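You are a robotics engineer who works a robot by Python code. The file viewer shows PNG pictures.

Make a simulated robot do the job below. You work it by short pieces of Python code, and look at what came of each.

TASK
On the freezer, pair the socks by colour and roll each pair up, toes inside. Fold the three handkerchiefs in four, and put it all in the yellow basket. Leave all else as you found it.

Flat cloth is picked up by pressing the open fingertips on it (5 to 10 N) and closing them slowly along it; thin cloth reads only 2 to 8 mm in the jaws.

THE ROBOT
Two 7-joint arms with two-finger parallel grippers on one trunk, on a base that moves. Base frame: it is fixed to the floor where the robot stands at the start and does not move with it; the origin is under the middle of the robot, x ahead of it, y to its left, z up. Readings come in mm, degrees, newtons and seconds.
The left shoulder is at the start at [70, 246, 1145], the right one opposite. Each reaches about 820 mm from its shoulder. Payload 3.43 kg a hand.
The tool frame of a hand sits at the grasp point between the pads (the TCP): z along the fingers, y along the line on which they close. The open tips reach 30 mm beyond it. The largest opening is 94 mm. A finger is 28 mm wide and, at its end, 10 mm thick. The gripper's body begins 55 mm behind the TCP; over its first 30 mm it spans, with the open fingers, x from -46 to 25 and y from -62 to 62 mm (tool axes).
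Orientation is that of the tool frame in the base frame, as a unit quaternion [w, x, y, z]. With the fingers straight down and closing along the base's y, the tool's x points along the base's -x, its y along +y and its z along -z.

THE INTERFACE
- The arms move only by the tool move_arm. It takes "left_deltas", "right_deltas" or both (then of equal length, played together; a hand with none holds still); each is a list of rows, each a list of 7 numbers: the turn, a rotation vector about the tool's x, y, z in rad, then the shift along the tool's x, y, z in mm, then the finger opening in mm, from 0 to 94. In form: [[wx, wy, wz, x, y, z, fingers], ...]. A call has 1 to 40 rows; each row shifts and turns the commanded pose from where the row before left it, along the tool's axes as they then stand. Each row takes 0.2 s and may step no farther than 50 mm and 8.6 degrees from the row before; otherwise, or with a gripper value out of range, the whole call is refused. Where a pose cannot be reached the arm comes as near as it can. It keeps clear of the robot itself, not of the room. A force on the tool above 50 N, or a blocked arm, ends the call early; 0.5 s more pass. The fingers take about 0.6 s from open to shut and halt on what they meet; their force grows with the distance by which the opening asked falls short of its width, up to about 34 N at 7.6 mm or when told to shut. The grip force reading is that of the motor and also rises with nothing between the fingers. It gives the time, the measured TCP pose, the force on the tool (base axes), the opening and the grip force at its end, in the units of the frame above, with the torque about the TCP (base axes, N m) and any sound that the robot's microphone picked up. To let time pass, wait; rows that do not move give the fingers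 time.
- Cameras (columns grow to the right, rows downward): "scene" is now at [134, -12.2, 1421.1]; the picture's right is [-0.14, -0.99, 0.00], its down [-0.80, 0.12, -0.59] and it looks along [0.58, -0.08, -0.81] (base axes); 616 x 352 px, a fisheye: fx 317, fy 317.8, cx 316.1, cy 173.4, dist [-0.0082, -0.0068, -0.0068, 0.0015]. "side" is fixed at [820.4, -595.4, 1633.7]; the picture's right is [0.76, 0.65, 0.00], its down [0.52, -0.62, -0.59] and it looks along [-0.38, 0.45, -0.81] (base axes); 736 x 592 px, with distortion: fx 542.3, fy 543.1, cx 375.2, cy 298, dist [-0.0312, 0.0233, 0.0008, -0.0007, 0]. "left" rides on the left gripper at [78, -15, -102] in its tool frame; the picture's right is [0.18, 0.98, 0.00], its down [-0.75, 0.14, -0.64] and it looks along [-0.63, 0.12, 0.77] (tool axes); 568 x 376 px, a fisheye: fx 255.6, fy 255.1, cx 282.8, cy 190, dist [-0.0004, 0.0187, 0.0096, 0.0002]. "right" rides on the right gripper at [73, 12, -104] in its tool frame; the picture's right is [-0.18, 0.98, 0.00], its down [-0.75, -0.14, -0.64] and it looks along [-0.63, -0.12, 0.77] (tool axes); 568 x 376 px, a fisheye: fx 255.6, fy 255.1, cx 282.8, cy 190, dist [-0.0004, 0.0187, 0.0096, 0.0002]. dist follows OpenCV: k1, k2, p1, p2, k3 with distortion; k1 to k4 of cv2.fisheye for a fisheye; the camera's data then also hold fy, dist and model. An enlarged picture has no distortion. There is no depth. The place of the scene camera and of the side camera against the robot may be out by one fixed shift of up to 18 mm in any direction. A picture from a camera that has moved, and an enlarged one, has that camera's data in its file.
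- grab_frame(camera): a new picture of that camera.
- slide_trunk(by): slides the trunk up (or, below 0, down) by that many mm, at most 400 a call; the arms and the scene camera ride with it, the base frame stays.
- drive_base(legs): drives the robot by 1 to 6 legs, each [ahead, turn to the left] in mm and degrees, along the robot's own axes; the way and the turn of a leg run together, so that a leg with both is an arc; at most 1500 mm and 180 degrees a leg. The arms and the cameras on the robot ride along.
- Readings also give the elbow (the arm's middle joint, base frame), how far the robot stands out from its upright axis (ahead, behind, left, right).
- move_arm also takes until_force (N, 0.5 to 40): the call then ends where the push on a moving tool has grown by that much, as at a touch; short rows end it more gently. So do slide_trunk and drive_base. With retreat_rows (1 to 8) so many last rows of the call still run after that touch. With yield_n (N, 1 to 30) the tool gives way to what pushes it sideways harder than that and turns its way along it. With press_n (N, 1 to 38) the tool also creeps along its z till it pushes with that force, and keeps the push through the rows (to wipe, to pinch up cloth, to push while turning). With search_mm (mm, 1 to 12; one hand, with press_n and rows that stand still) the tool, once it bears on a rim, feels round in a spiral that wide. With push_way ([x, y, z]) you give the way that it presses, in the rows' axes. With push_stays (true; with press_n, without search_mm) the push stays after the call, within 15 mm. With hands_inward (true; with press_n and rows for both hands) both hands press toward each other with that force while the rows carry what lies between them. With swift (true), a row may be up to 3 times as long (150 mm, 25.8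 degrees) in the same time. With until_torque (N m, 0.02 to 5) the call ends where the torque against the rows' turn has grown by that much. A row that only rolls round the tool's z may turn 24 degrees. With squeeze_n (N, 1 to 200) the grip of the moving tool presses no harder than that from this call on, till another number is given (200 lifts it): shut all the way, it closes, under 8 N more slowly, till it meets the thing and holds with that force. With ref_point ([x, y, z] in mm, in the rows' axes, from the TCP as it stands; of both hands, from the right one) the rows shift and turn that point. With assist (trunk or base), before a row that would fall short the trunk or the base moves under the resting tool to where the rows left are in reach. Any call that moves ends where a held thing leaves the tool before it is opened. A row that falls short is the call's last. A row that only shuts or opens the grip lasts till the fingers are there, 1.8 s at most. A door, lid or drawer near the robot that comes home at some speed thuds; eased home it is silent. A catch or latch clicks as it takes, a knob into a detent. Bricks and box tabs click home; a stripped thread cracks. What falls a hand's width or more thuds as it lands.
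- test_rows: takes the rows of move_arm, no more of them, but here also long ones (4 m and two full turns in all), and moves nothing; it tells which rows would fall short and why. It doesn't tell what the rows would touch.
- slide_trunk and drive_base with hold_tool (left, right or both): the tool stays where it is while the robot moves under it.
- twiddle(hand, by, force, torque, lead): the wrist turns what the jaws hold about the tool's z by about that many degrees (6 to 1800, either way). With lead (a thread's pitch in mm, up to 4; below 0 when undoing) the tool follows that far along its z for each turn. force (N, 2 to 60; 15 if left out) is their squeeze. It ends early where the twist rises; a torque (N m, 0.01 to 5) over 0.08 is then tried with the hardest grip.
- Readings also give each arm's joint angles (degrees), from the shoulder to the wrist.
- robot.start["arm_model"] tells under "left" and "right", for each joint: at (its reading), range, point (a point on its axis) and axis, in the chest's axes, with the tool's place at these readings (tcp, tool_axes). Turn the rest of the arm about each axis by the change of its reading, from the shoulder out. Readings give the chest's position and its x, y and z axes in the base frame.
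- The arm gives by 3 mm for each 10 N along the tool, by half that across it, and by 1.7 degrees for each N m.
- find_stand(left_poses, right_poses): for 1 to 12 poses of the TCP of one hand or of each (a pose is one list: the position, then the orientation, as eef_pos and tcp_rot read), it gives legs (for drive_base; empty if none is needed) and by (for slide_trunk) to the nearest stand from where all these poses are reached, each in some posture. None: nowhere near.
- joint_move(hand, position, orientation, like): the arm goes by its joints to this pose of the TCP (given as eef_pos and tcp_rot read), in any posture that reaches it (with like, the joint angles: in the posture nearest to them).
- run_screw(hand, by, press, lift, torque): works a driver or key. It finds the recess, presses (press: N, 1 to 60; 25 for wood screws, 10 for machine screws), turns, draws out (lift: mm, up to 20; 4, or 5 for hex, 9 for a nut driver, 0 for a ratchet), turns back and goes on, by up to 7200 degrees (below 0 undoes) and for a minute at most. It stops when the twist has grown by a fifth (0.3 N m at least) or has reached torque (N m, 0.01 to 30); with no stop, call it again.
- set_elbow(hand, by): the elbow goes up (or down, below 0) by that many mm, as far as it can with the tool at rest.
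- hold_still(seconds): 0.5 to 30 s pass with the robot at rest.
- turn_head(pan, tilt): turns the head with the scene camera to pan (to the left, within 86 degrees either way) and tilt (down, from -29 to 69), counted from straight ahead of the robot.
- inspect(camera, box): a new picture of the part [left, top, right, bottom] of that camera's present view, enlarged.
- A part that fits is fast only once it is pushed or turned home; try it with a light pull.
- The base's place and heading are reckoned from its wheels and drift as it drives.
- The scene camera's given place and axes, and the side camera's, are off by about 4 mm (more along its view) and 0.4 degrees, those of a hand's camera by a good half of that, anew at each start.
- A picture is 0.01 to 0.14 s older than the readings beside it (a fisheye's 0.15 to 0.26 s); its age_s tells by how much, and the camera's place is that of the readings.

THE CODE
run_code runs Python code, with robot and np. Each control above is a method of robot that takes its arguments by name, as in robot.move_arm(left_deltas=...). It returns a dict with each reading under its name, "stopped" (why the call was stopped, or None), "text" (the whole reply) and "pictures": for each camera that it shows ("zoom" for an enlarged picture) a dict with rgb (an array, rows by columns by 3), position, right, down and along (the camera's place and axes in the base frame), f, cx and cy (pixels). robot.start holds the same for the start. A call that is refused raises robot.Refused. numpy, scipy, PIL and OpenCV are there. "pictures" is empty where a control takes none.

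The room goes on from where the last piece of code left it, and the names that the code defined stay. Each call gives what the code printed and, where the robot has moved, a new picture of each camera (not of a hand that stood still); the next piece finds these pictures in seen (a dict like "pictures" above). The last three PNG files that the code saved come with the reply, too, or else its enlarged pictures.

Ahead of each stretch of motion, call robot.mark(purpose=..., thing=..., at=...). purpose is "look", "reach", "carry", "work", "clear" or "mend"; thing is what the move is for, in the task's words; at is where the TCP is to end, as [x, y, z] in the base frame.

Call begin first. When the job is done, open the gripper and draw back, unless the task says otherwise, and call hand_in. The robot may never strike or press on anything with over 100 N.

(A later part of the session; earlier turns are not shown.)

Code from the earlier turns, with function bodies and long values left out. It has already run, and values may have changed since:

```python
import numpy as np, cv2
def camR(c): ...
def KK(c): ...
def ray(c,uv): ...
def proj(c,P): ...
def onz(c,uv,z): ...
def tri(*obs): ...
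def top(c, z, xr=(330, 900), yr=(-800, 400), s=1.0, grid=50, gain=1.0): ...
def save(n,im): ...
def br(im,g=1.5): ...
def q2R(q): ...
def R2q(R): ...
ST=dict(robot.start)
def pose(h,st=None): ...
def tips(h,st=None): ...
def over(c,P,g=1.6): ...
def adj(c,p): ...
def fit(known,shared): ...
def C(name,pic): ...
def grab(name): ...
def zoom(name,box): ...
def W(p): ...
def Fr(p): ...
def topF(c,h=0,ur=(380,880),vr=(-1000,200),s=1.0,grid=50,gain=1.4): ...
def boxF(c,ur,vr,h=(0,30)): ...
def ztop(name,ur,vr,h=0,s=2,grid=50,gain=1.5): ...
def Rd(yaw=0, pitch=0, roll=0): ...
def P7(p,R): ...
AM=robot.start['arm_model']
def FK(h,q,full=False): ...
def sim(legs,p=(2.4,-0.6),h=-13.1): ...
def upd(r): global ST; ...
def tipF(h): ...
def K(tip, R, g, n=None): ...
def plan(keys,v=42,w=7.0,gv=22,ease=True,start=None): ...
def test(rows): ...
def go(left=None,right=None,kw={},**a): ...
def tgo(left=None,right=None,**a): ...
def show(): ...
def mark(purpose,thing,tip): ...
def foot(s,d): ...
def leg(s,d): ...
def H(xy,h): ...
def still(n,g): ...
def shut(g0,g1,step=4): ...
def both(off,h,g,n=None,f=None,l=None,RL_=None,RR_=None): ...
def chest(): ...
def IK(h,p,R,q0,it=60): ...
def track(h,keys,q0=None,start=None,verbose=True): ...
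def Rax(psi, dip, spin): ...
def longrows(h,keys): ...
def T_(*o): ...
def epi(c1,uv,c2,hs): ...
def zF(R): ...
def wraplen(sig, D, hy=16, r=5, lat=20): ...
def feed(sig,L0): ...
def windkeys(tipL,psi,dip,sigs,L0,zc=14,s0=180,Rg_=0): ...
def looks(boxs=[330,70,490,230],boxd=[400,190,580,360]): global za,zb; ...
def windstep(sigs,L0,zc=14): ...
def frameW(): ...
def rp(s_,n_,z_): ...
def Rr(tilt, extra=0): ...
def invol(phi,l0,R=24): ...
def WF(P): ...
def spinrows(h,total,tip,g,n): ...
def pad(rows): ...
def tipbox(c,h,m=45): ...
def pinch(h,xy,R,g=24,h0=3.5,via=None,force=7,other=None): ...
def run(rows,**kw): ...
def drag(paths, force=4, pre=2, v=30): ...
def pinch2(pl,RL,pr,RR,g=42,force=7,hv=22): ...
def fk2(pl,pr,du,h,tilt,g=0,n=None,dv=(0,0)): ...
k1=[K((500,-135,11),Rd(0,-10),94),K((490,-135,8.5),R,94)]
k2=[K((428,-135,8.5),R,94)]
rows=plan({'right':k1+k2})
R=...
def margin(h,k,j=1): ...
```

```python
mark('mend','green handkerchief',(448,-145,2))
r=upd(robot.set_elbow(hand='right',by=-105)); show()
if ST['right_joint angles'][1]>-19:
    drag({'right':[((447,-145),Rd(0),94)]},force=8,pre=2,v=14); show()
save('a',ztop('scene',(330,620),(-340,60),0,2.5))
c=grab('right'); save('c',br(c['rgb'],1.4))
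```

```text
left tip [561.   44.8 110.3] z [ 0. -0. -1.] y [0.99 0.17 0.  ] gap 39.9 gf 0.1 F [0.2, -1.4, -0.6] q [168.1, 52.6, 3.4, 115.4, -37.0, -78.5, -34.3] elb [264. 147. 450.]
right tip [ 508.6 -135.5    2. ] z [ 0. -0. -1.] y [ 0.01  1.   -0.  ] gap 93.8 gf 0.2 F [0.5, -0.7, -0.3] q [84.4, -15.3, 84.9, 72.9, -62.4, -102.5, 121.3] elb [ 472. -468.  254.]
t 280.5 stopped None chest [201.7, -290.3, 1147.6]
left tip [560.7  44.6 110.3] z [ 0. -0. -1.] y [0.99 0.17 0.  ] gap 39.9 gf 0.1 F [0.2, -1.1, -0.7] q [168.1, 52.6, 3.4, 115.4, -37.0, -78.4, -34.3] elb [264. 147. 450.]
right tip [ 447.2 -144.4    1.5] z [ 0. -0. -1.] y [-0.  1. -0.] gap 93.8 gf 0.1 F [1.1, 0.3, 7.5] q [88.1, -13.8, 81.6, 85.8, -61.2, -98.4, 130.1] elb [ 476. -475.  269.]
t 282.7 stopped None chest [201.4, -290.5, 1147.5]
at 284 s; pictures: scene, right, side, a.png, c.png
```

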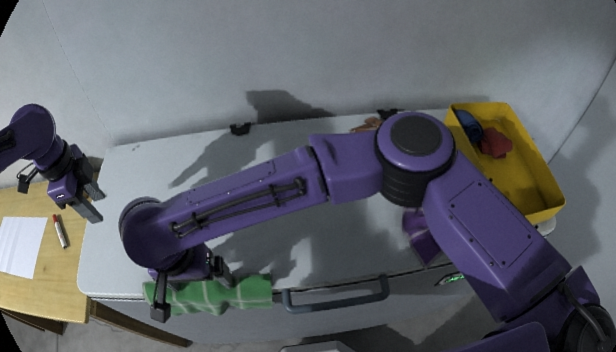

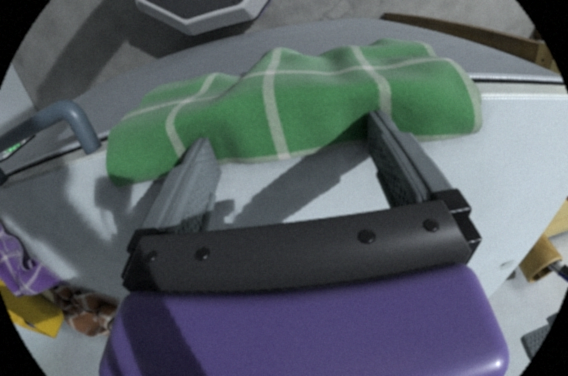

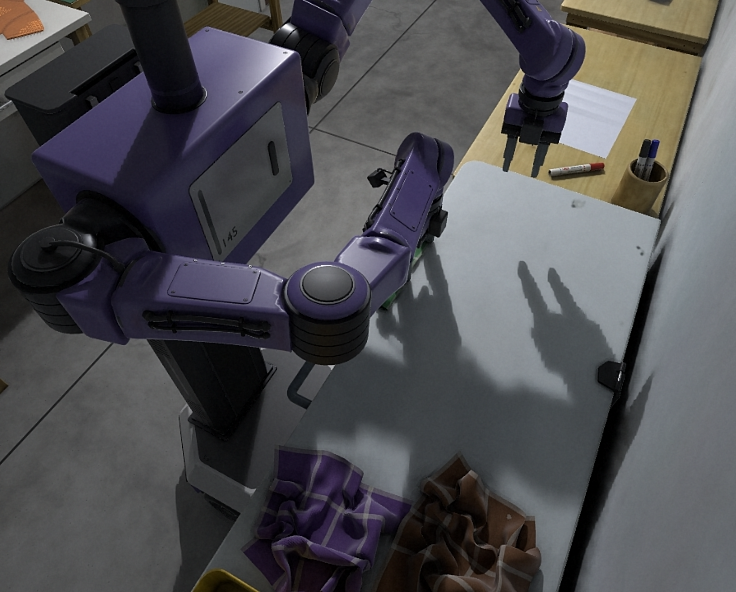

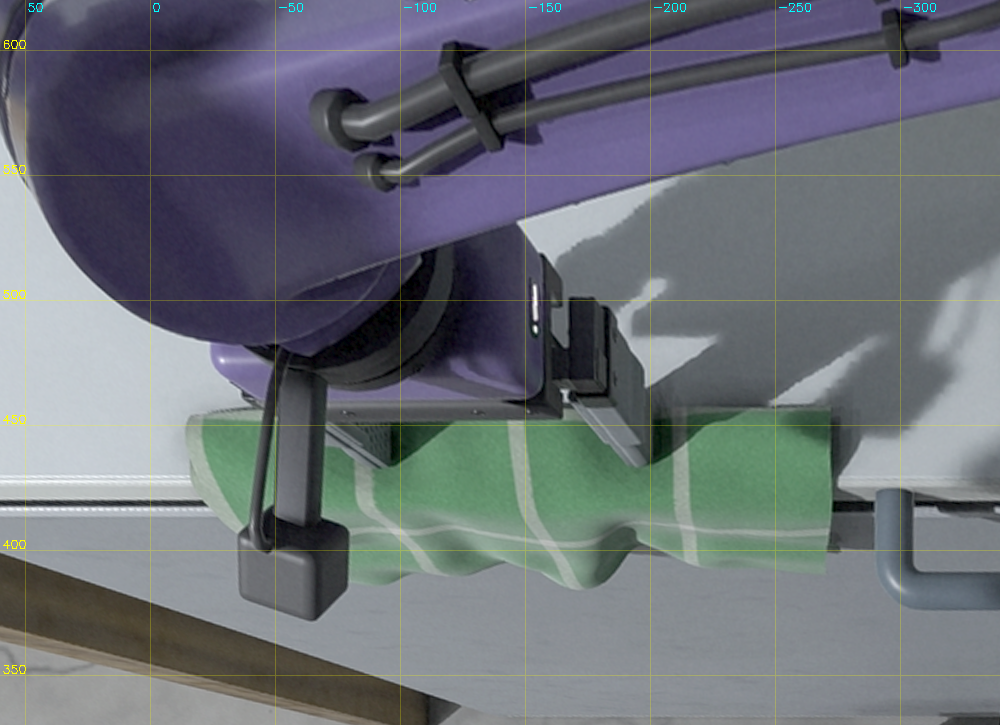

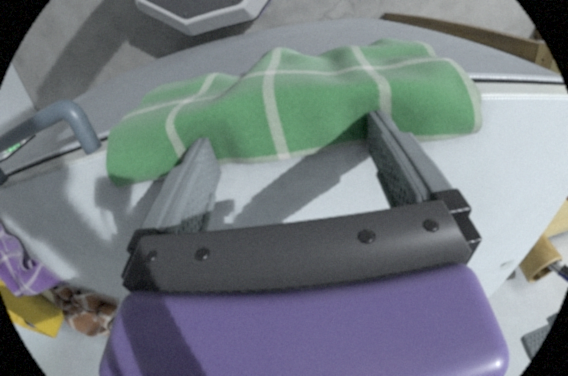

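```python
mark('mend','green handkerchief',(600,-175,2))
drag({'right':[((520,-146),Rd(0),94),((600,-175),Rd(0),94)]},force=8,pre=1,v=22); show()
save('a',ztop('scene',(420,700),(-380,20),0,2.5))
c=grab('right'); save('c',br(c['rgb'],1.4)); save('b',topF(c,2,(420,700),(-380,20),2.5))
```

```text
left tip [559.9  44.7 110.7] z [ 0. -0. -1.] y [0.99 0.17 0.  ] gap 39.9 gf 0.0 F [0.4, -1.2, -0.6] q [168.1, 52.6, 3.4, 115.4, -37.0, -78.5, -34.3] elb [264. 147. 450.]
right tip [ 597.9 -175.1    1.7] z [-0.  0. -1.] y [-0.  1.  0.] gap 93.8 gf 0.1 F [-1.7, -0.1, 8.5] q [88.2, -11.9, 81.0, 61.7, -57.3, -98.0, 103.6] elb [ 479. -485.  269.]
t 286.0 stopped None chest [200.6, -290.7, 1147.5]
at 286 s; pictures: scene, right, side, a.png, c.png, b.png
```

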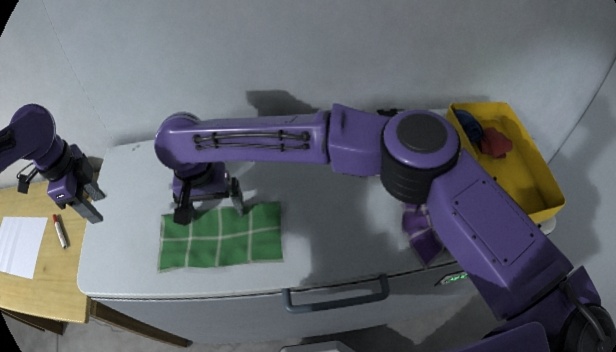

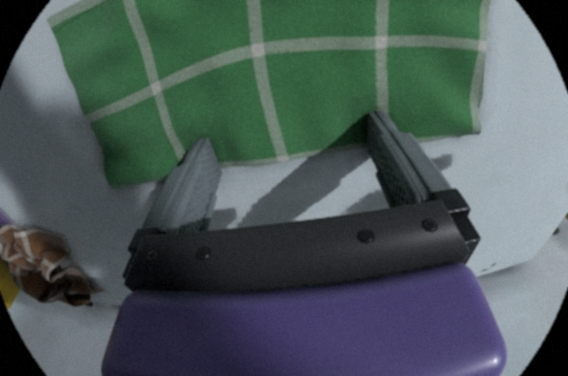

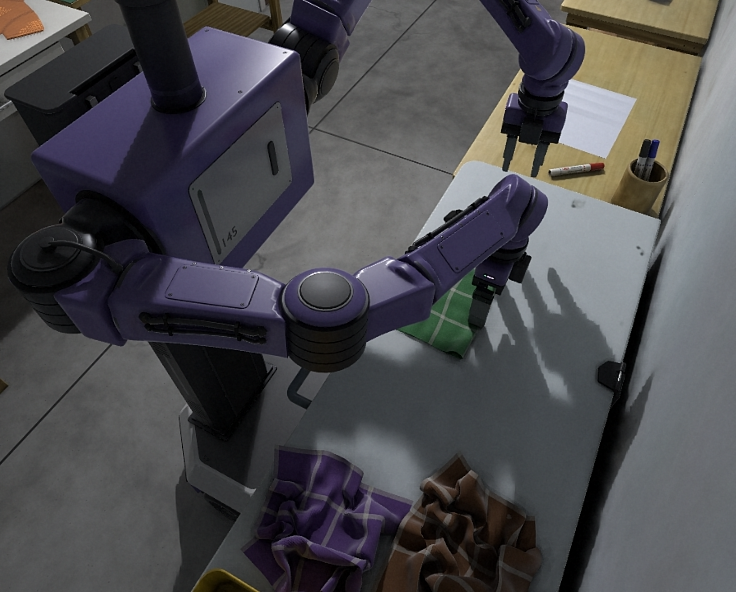

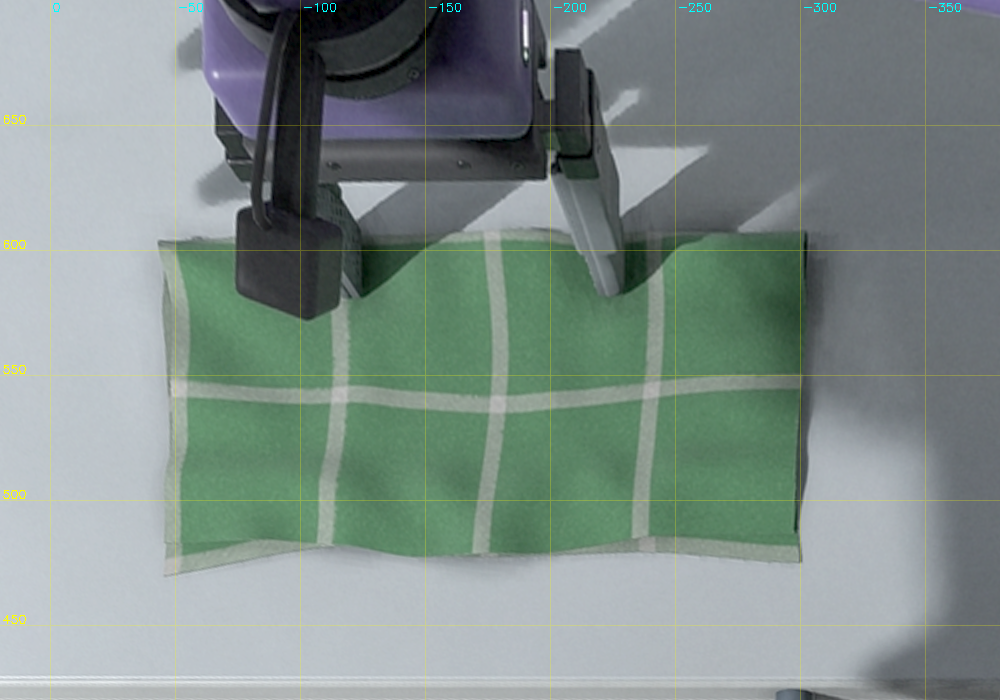

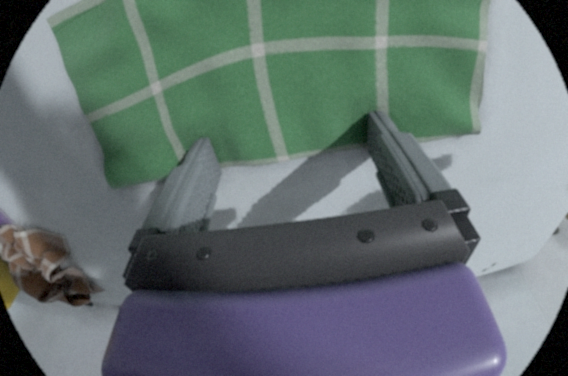

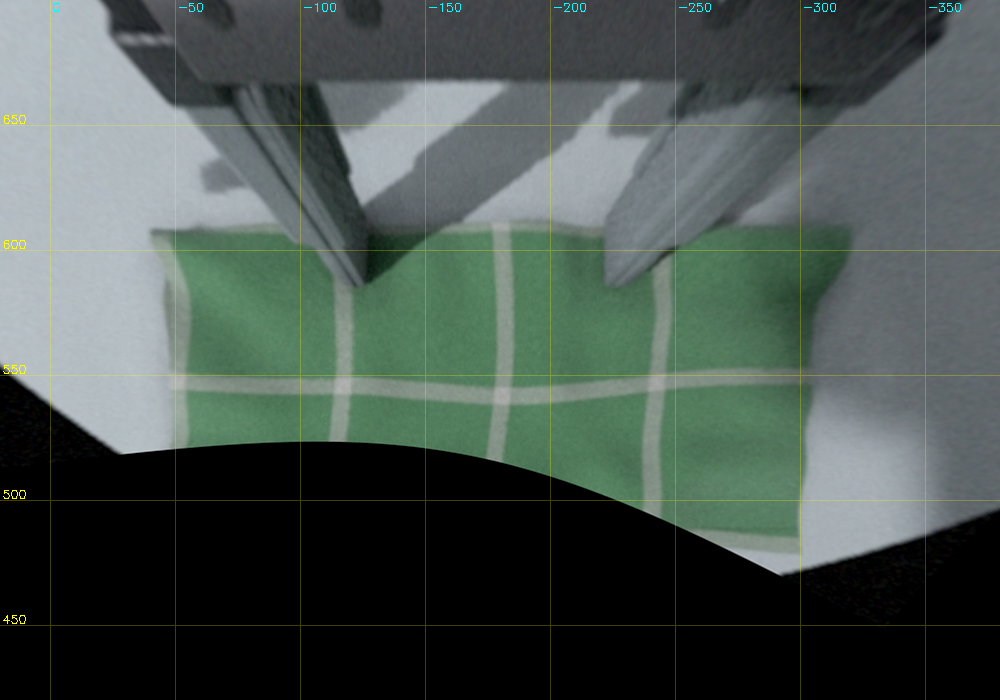

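```python
mark('reach','green handkerchief',(541,-175,2))
R=Rd(0)
rows=plan({'right':[K((594,-175,13),R,94),K((555,-175,22),R,52),K((542,-175,13),R,44),K((542,-175,4.5),R,44,1.5)]})
print(robot.test_rows(**rows)['text']); run(rows)
mark('work','green handkerchief',(542,-175,2))
run({'right_deltas':still(3,44)+shut(44,0,3.5)+still(1,0)},press_n=7); show()
c=grab('right'); save('c',br(c['rgb'],1.4))
save('a',br(zoom('scene',[140,160,310,290])['rgb'],1.3))
```

```text
every row is in reach
left tip [560.5  44.6 110.4] z [ 0. -0. -1.] y [0.99 0.17 0.  ] gap 39.9 gf 0.1 F [0.3, -1.5, -0.6] q [168.0, 52.6, 3.4, 115.4, -37.1, -78.4, -34.3] elb [264. 147. 450.]
right tip [ 542.7 -175.3    1.8] z [ 0.01  0.   -1.  ] y [0. 1. 0.] gap 2.4 gf 33.4 F [0.2, 1.0, 5.6] q [91.4, -8.5, 78.5, 76.8, -58.0, -94.1, 113.5] elb [ 484. -501.  284.]
t 294.5 stopped None chest [201.2, -290.5, 1147.8]
at 294 s; pictures: scene, right, side, c.png, a.png
```

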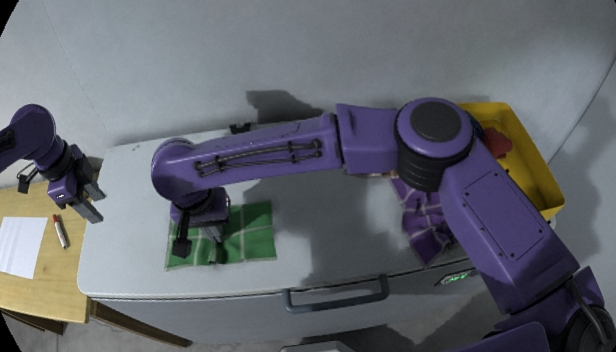

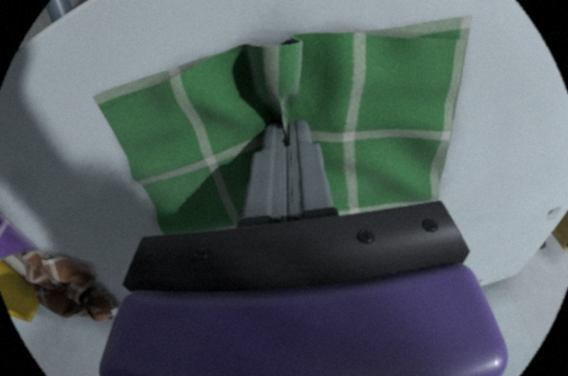

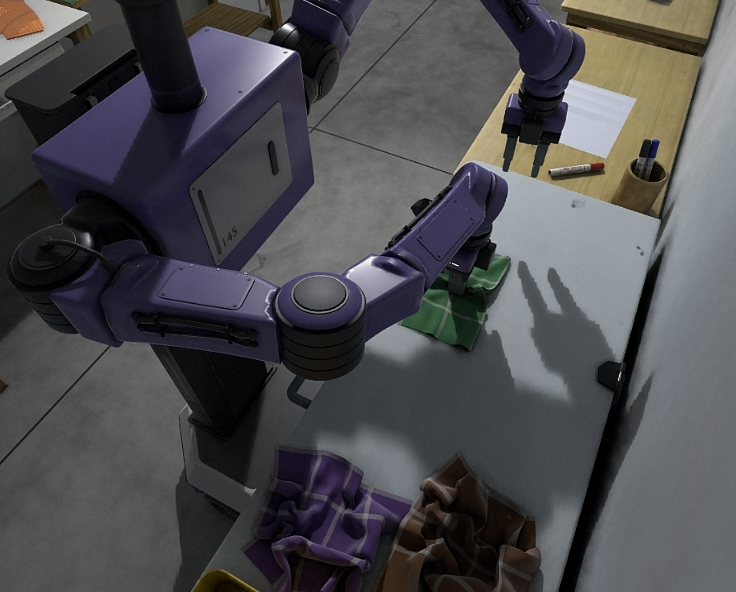

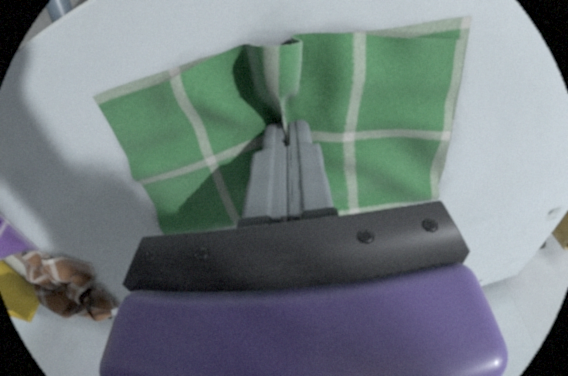

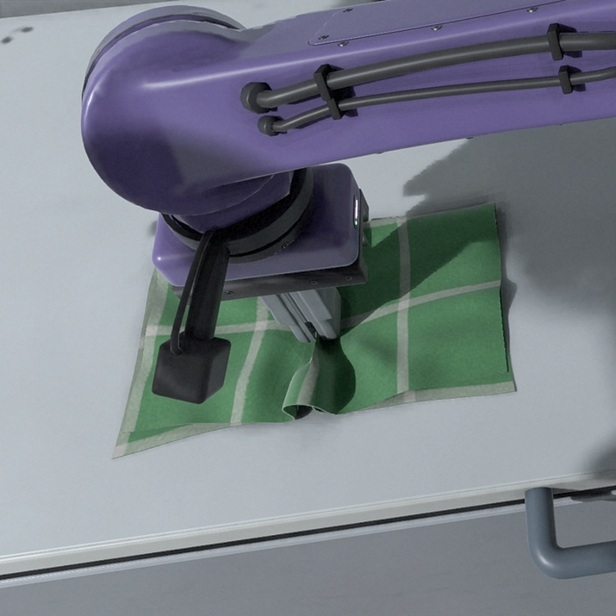

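```python
mark('work','green handkerchief',(542,-230,165))
go(right=[K((542,-175,70),Rd(0),0),K((542,-185,135),Rd(0),0),K((542,-240,165),Rd(0),0)],v=24); show()
c=grab('right'); save('c',br(c['rgb'],1.4))
save('a',br(zoom('scene',[140,130,330,290])['rgb'],1.3))
save('b',br(zoom('side',[380,200,540,380])['rgb'],1.7))
```

```text
left tip [560.9  45.2 110.1] z [ 0. -0. -1.] y [0.99 0.17 0.  ] gap 39.9 gf 0.0 F [0.3, -1.2, -0.7] q [168.1, 52.6, 3.4, 115.4, -37.0, -78.5, -34.3] elb [264. 147. 450.]
right tip [ 543.4 -239.9  162.9] z [-0. -0. -1.] y [ 0.  1. -0.] gap 2.4 gf 34.0 F [-0.1, -1.2, -0.2] q [108.9, 5.0, 87.5, 88.6, -35.7, -109.4, 118.8] elb [ 478. -569.  375.]
t 297.0 stopped None chest [201.5, -289.9, 1147.2]
at 299 s; pictures: scene, right, side, c.png, a.png, b.png
```

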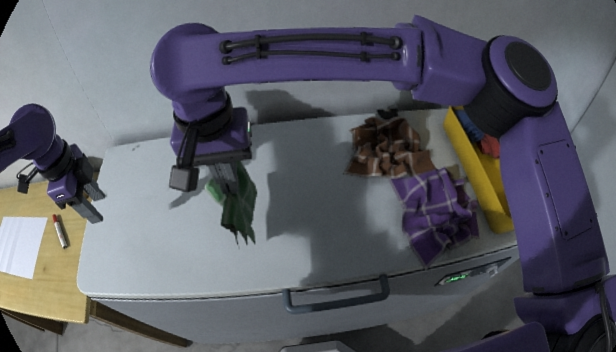

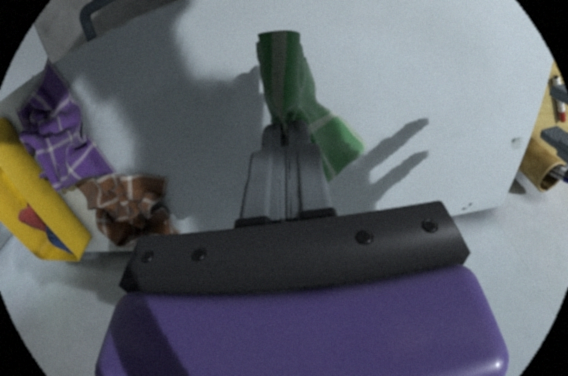

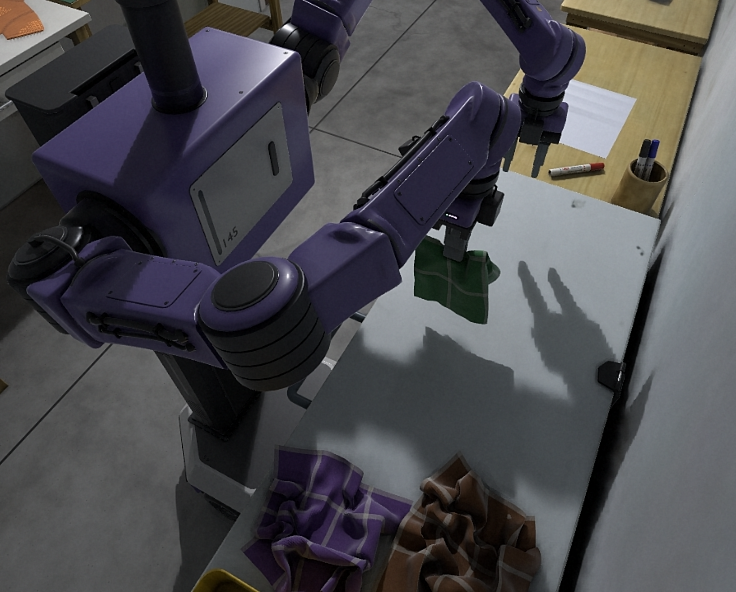

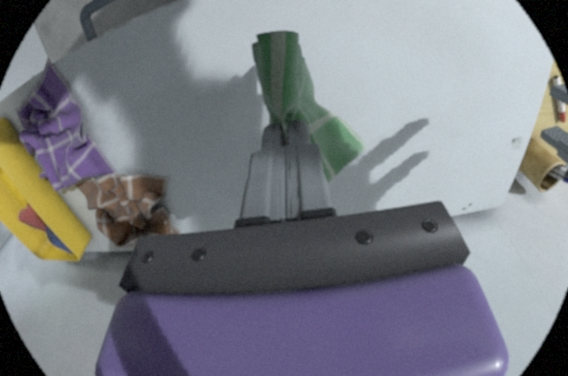

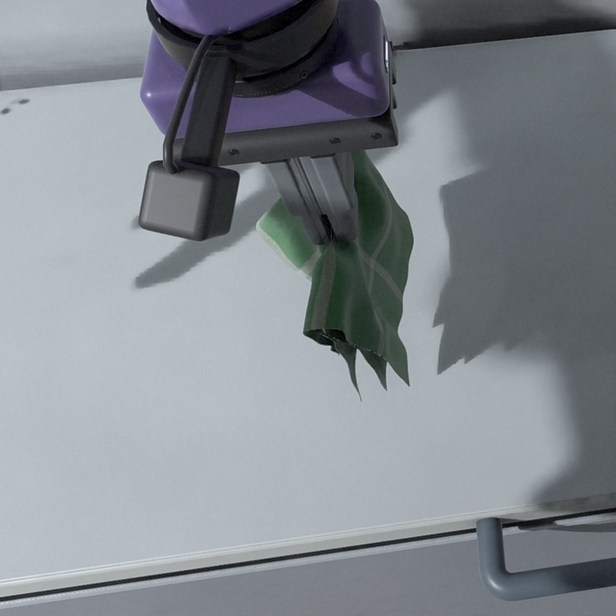

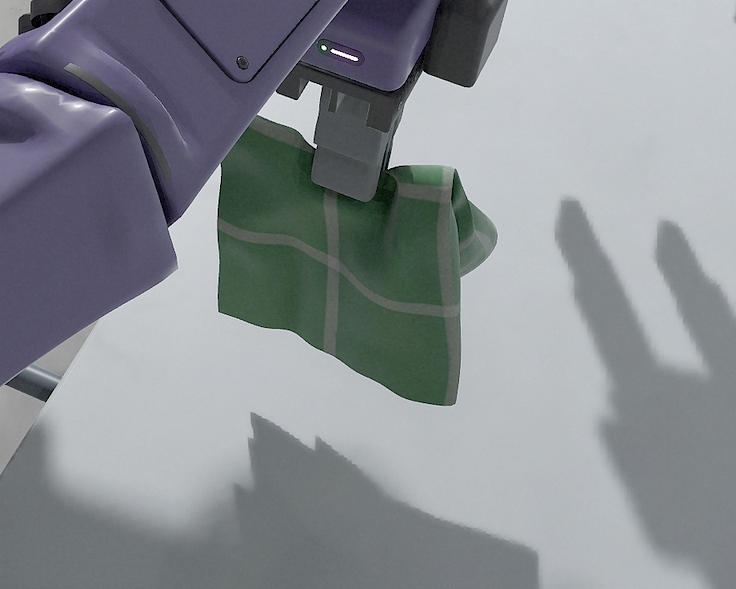

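```python
c=grab('left'); save('c',br(c['rgb'],1.4))
print(proj(c,W(np.array([[543,-240,110.]]))))
uv=proj(c,W(np.array([[543,-240,110.]])))[0]
b=[int(max(0,uv[0]-90)),int(max(0,uv[1]-70)),int(min(567,uv[0]+90)),int(min(375,uv[1]+70))]
try: save('a',br(zoom('left',b)['rgb'],1.4))
except Exception as e: print(e)
save('b',br(zoom('right',[220,10,400,200])['rgb'],1.4))
```

```text
[[200.45862143 313.48088986]]
at 299 s; pictures: c.png, a.png, b.png
```

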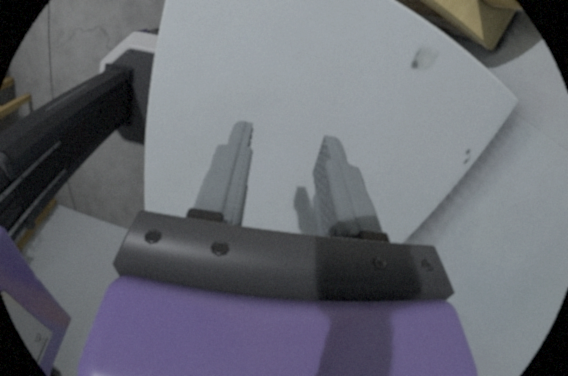

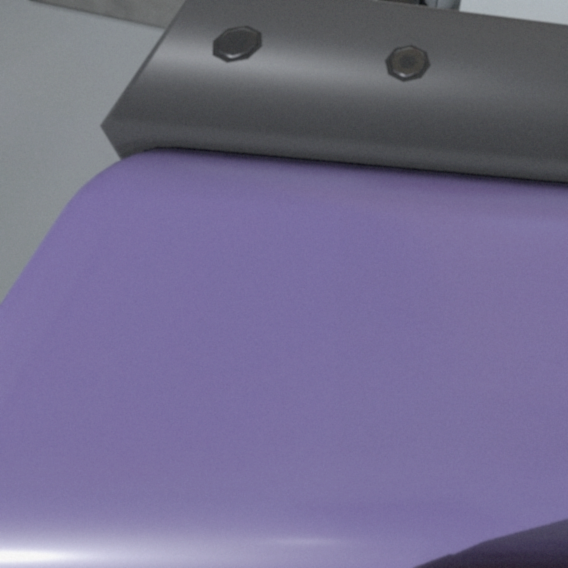

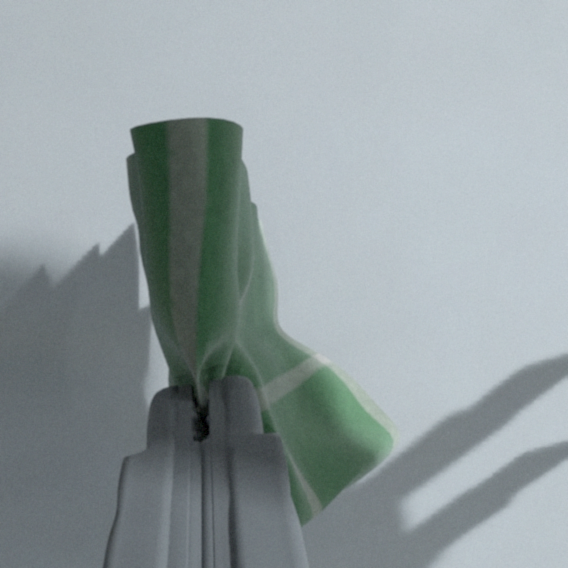

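```python
R=Rd(0)
mark('carry','green handkerchief',(541,-868,12))
r1=plan({'right':[K((542,-520,180),R,0,8),K((541,-715,172),R,0,6),K((541,-770,138),R,0,3),K((541,-808,88),R,0,3),K((541,-842,42),R,0,3),K((541,-868,13),R,0,3)]})
print(robot.test_rows(**r1)['text'],len(r1['right_deltas']))
run(r1); show()
c=grab('right'); save('c',br(c['rgb'],1.4))
save('a',br(zoom('scene',[430,90,590,240])['rgb'],1.3))
```

```text
every row is in reach 27
left tip [560.8  44.5 110.1] z [ 0. -0. -1.] y [0.99 0.17 0.  ] gap 39.9 gf 0.1 F [0.3, -1.5, -0.5] q [168.0, 52.6, 3.4, 115.4, -37.2, -78.3, -34.3] elb [264. 147. 451.]
right tip [ 543.1 -868.6   11.8] z [-0.  0. -1.] y [-0.01  1.    0.  ] gap 2.5 gf 33.3 F [-0.5, -0.2, 2.3] q [102.0, 94.6, 70.6, 98.4, -61.2, -99.7, 34.7] elb [ 211. -866.  275.]
t 304.9 stopped None chest [201.6, -290.5, 1148.4]
at 305 s; pictures: scene, right, side, c.png, a.png
```

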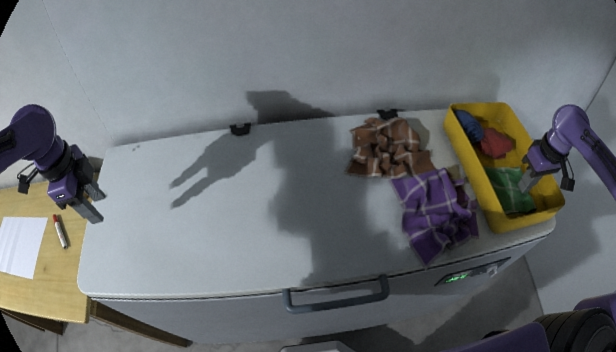

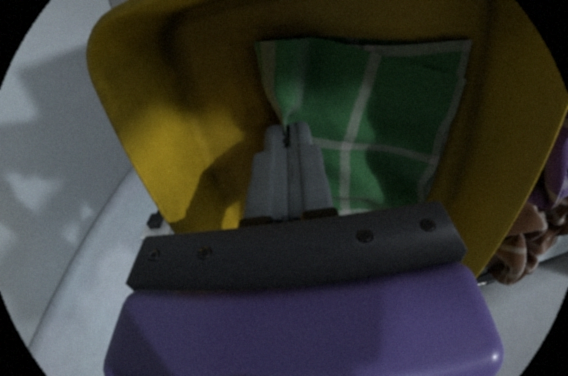

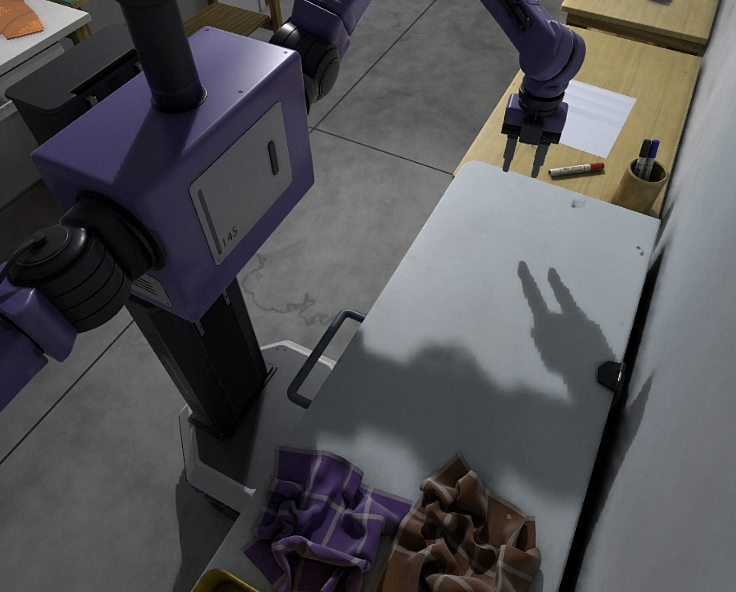

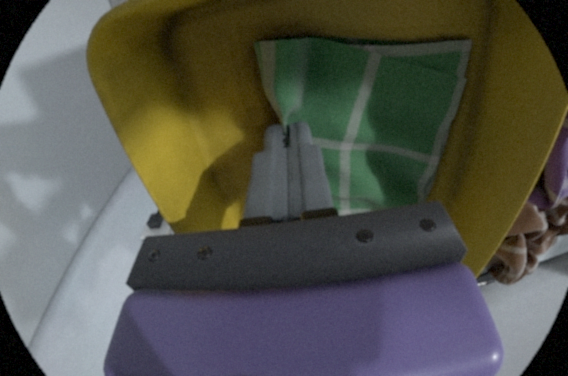

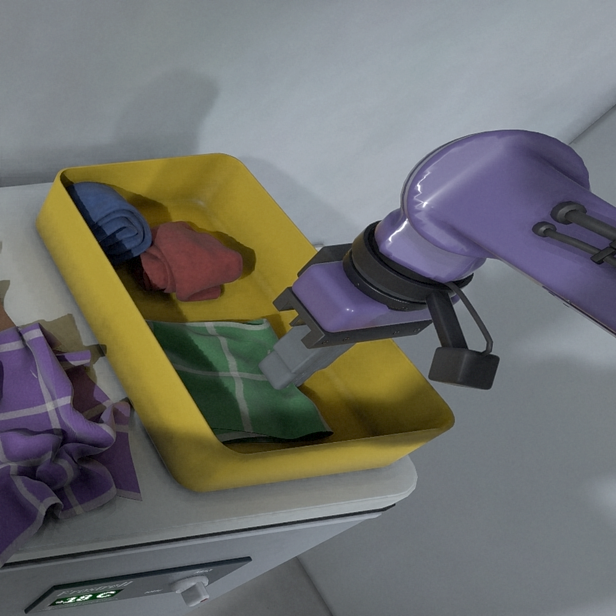

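```python
save('a',ztop('scene',(390,850),(-780,-400),2,2.5,gain=1.6))
save('b',ztop('side',(390,850),(-780,-400),2,2.5,gain=2.0))
c=grab('right'); save('c',topF(c,5,(430,680),(-950,-700),3,gain=2))
```

```text
at 305 s; pictures: a.png, b.png, c.png
```

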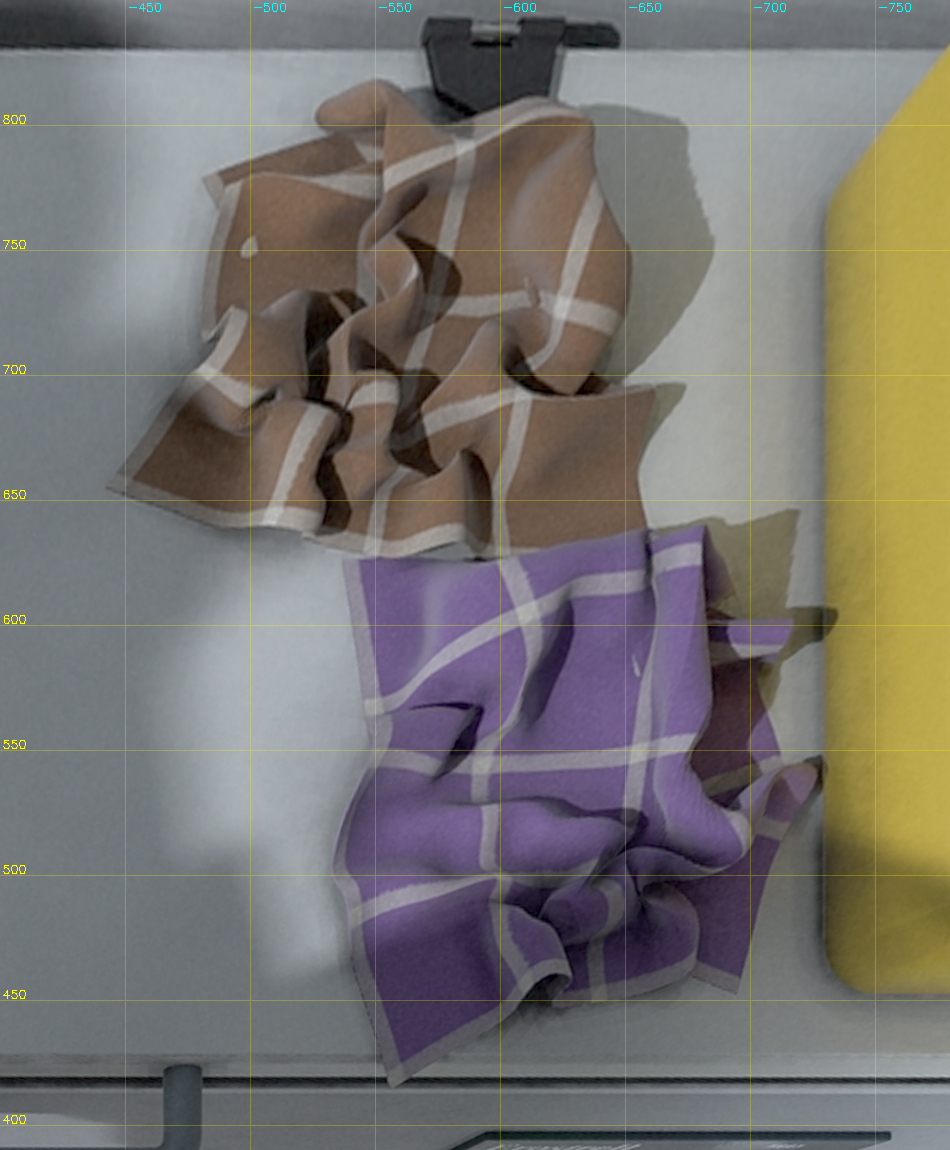

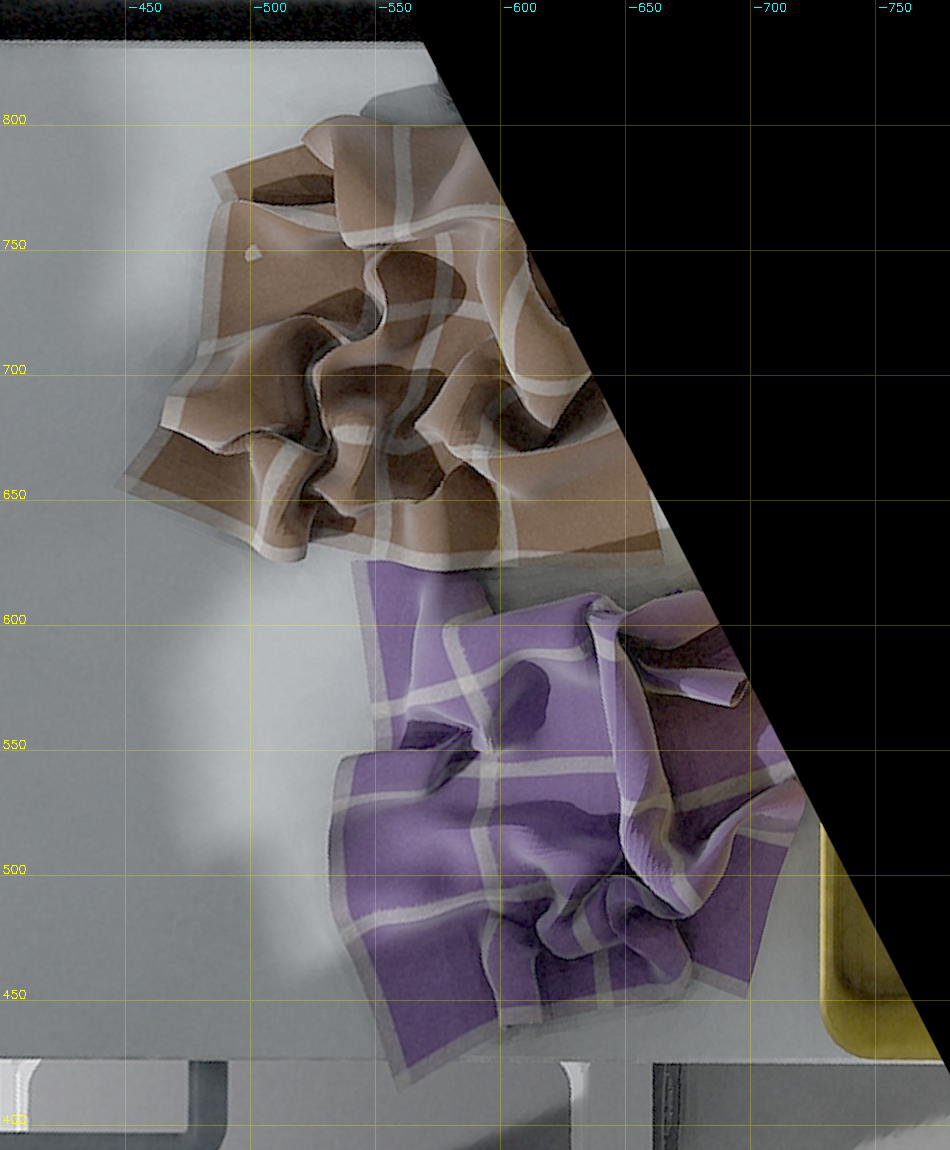

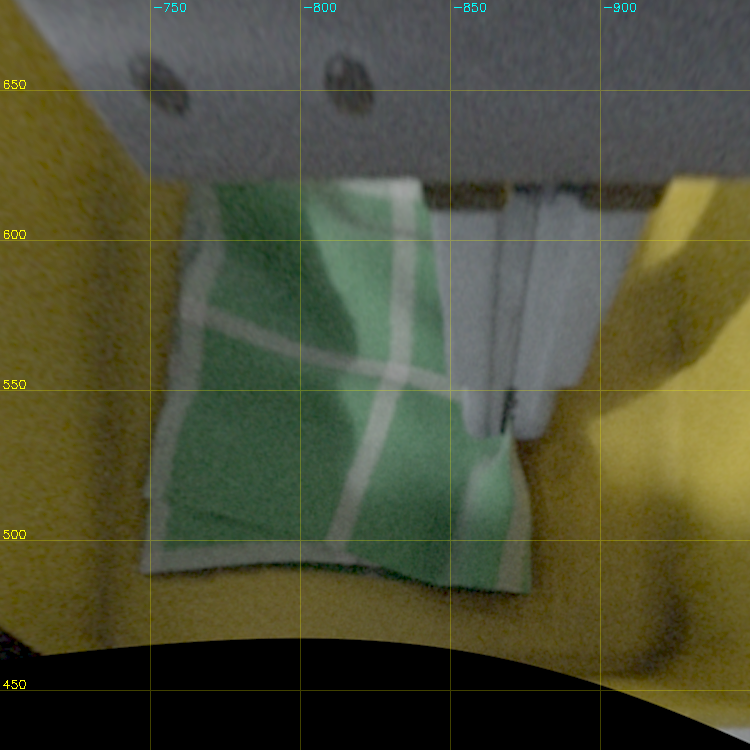

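```python
R=Rd(0)
mark('clear','green handkerchief',(560,-830,110))
go(right=[K((543,-869,13),R,28,3),K((543,-870,45),R,30,2),K((560,-830,112),R,20,3)]); show()
c=grab('right'); save('c',br(c['rgb'],1.6)); save('b',topF(c,6,(430,800),(-950,-700),2.5,gain=2))
save('a',br(zoom('scene',[450,110,570,240])['rgb'],1.3))
```

```text
left tip [560.7  44.4 110.4] z [ 0.  0. -1.] y [0.99 0.17 0.  ] gap 39.9 gf 0.0 F [0.5, -1.3, -0.3] q [168.0, 52.6, 3.4, 115.4, -37.2, -78.3, -34.3] elb [264. 147. 451.]
right tip [ 559.8 -829.4  112.1] z [ 0. -0. -1.] y [ 0.  1. -0.] gap 19.9 gf 0.0 F [-0.3, -0.5, -0.7] q [109.0, 91.0, 79.0, 101.9, -47.6, -120.8, 52.7] elb [ 228. -865.  286.]
t 307.3 stopped None chest [201.5, -290.8, 1148.4]
at 307 s; pictures: scene, right, side, c.png, b.png, a.png
```

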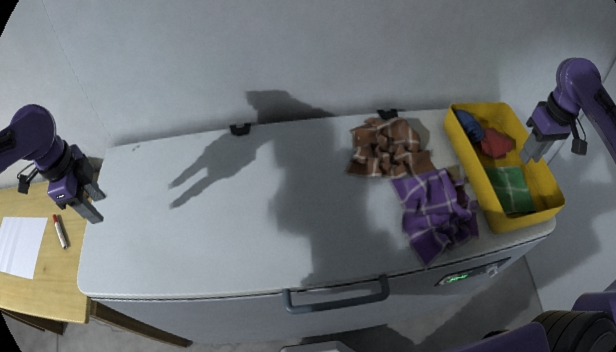

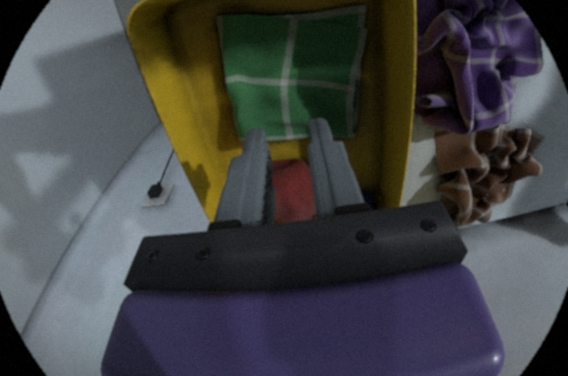

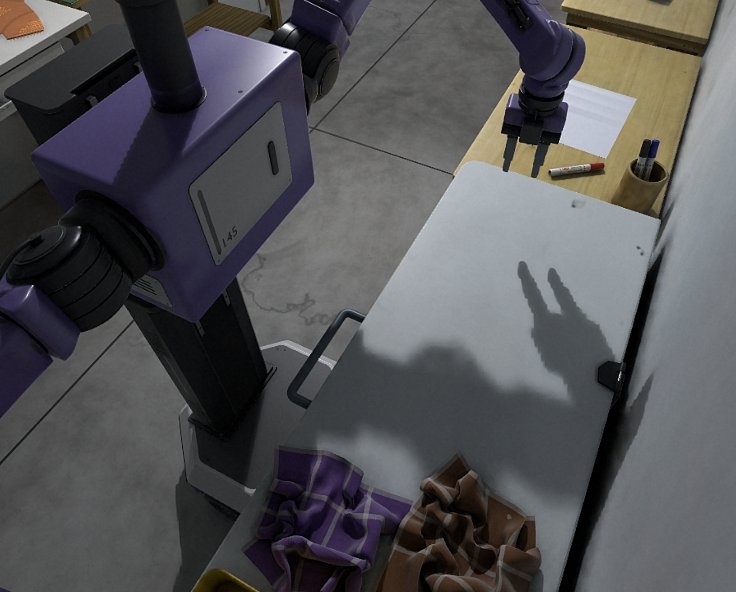

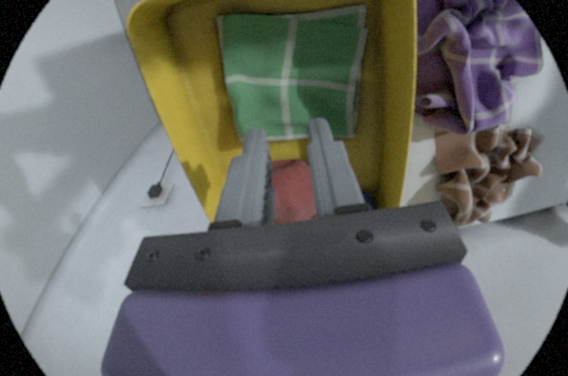

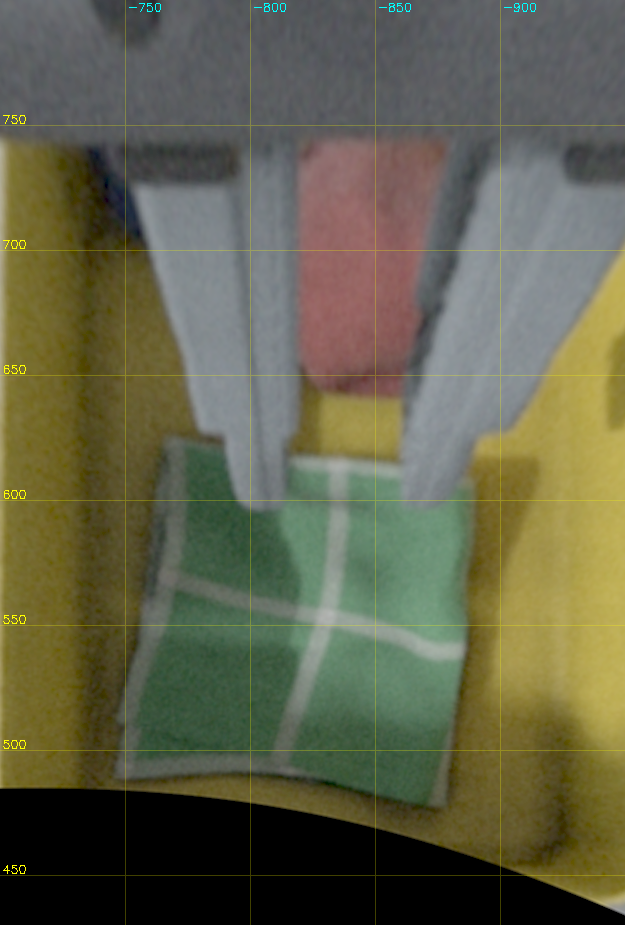

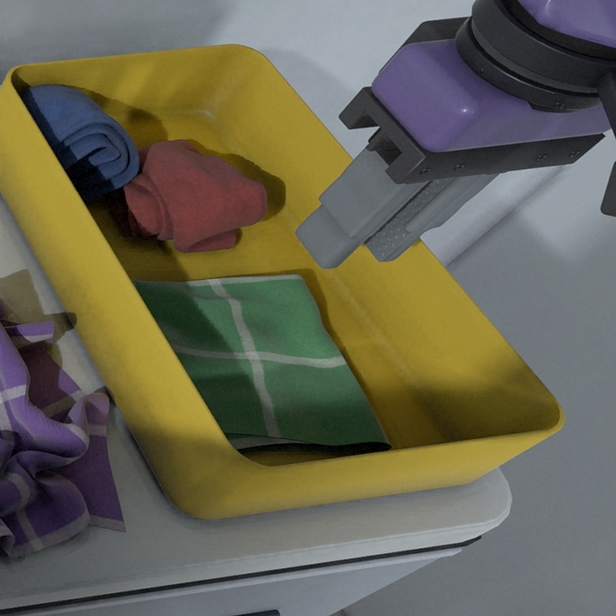

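```python
R=Rd(70)
mark('reach','brown handkerchief',(659,-469,2))
r1=plan({'right':[K((600,-680,120),Rd(25),10),K((650,-490,70),Rd(65),4),K((658,-468,25),R,4,2),K((658,-468,4),R,4,2)]})
print(robot.test_rows(**r1)['text'],len(r1['right_deltas']))
run(r1); show()
c=grab('right'); save('c',br(c['rgb'],1.4))
save('a',br(zoom('side',[400,400,540,540])['rgb'],1.7))
```

```text
every row is in reach 15
left tip [560.9  44.6 110.2] z [ 0. -0. -1.] y [0.99 0.17 0.  ] gap 39.9 gf 0.1 F [0.5, -1.4, -0.4] q [168.0, 52.6, 3.4, 115.4, -37.1, -78.4, -34.3] elb [264. 147. 450.]
right tip [ 657.8 -467.3    4.1] z [-0.01  0.   -1.  ] y [-0.94  0.34  0.01] gap 5.8 gf 0.0 F [3.3, -0.7, 0.1] q [84.7, 37.8, 87.4, 93.2, -62.5, -102.0, 17.7] elb [ 449. -727.  259.]
t 310.9 stopped None chest [201.6, -290.4, 1148.1]
at 311 s; pictures: scene, right, side, c.png, a.png
```

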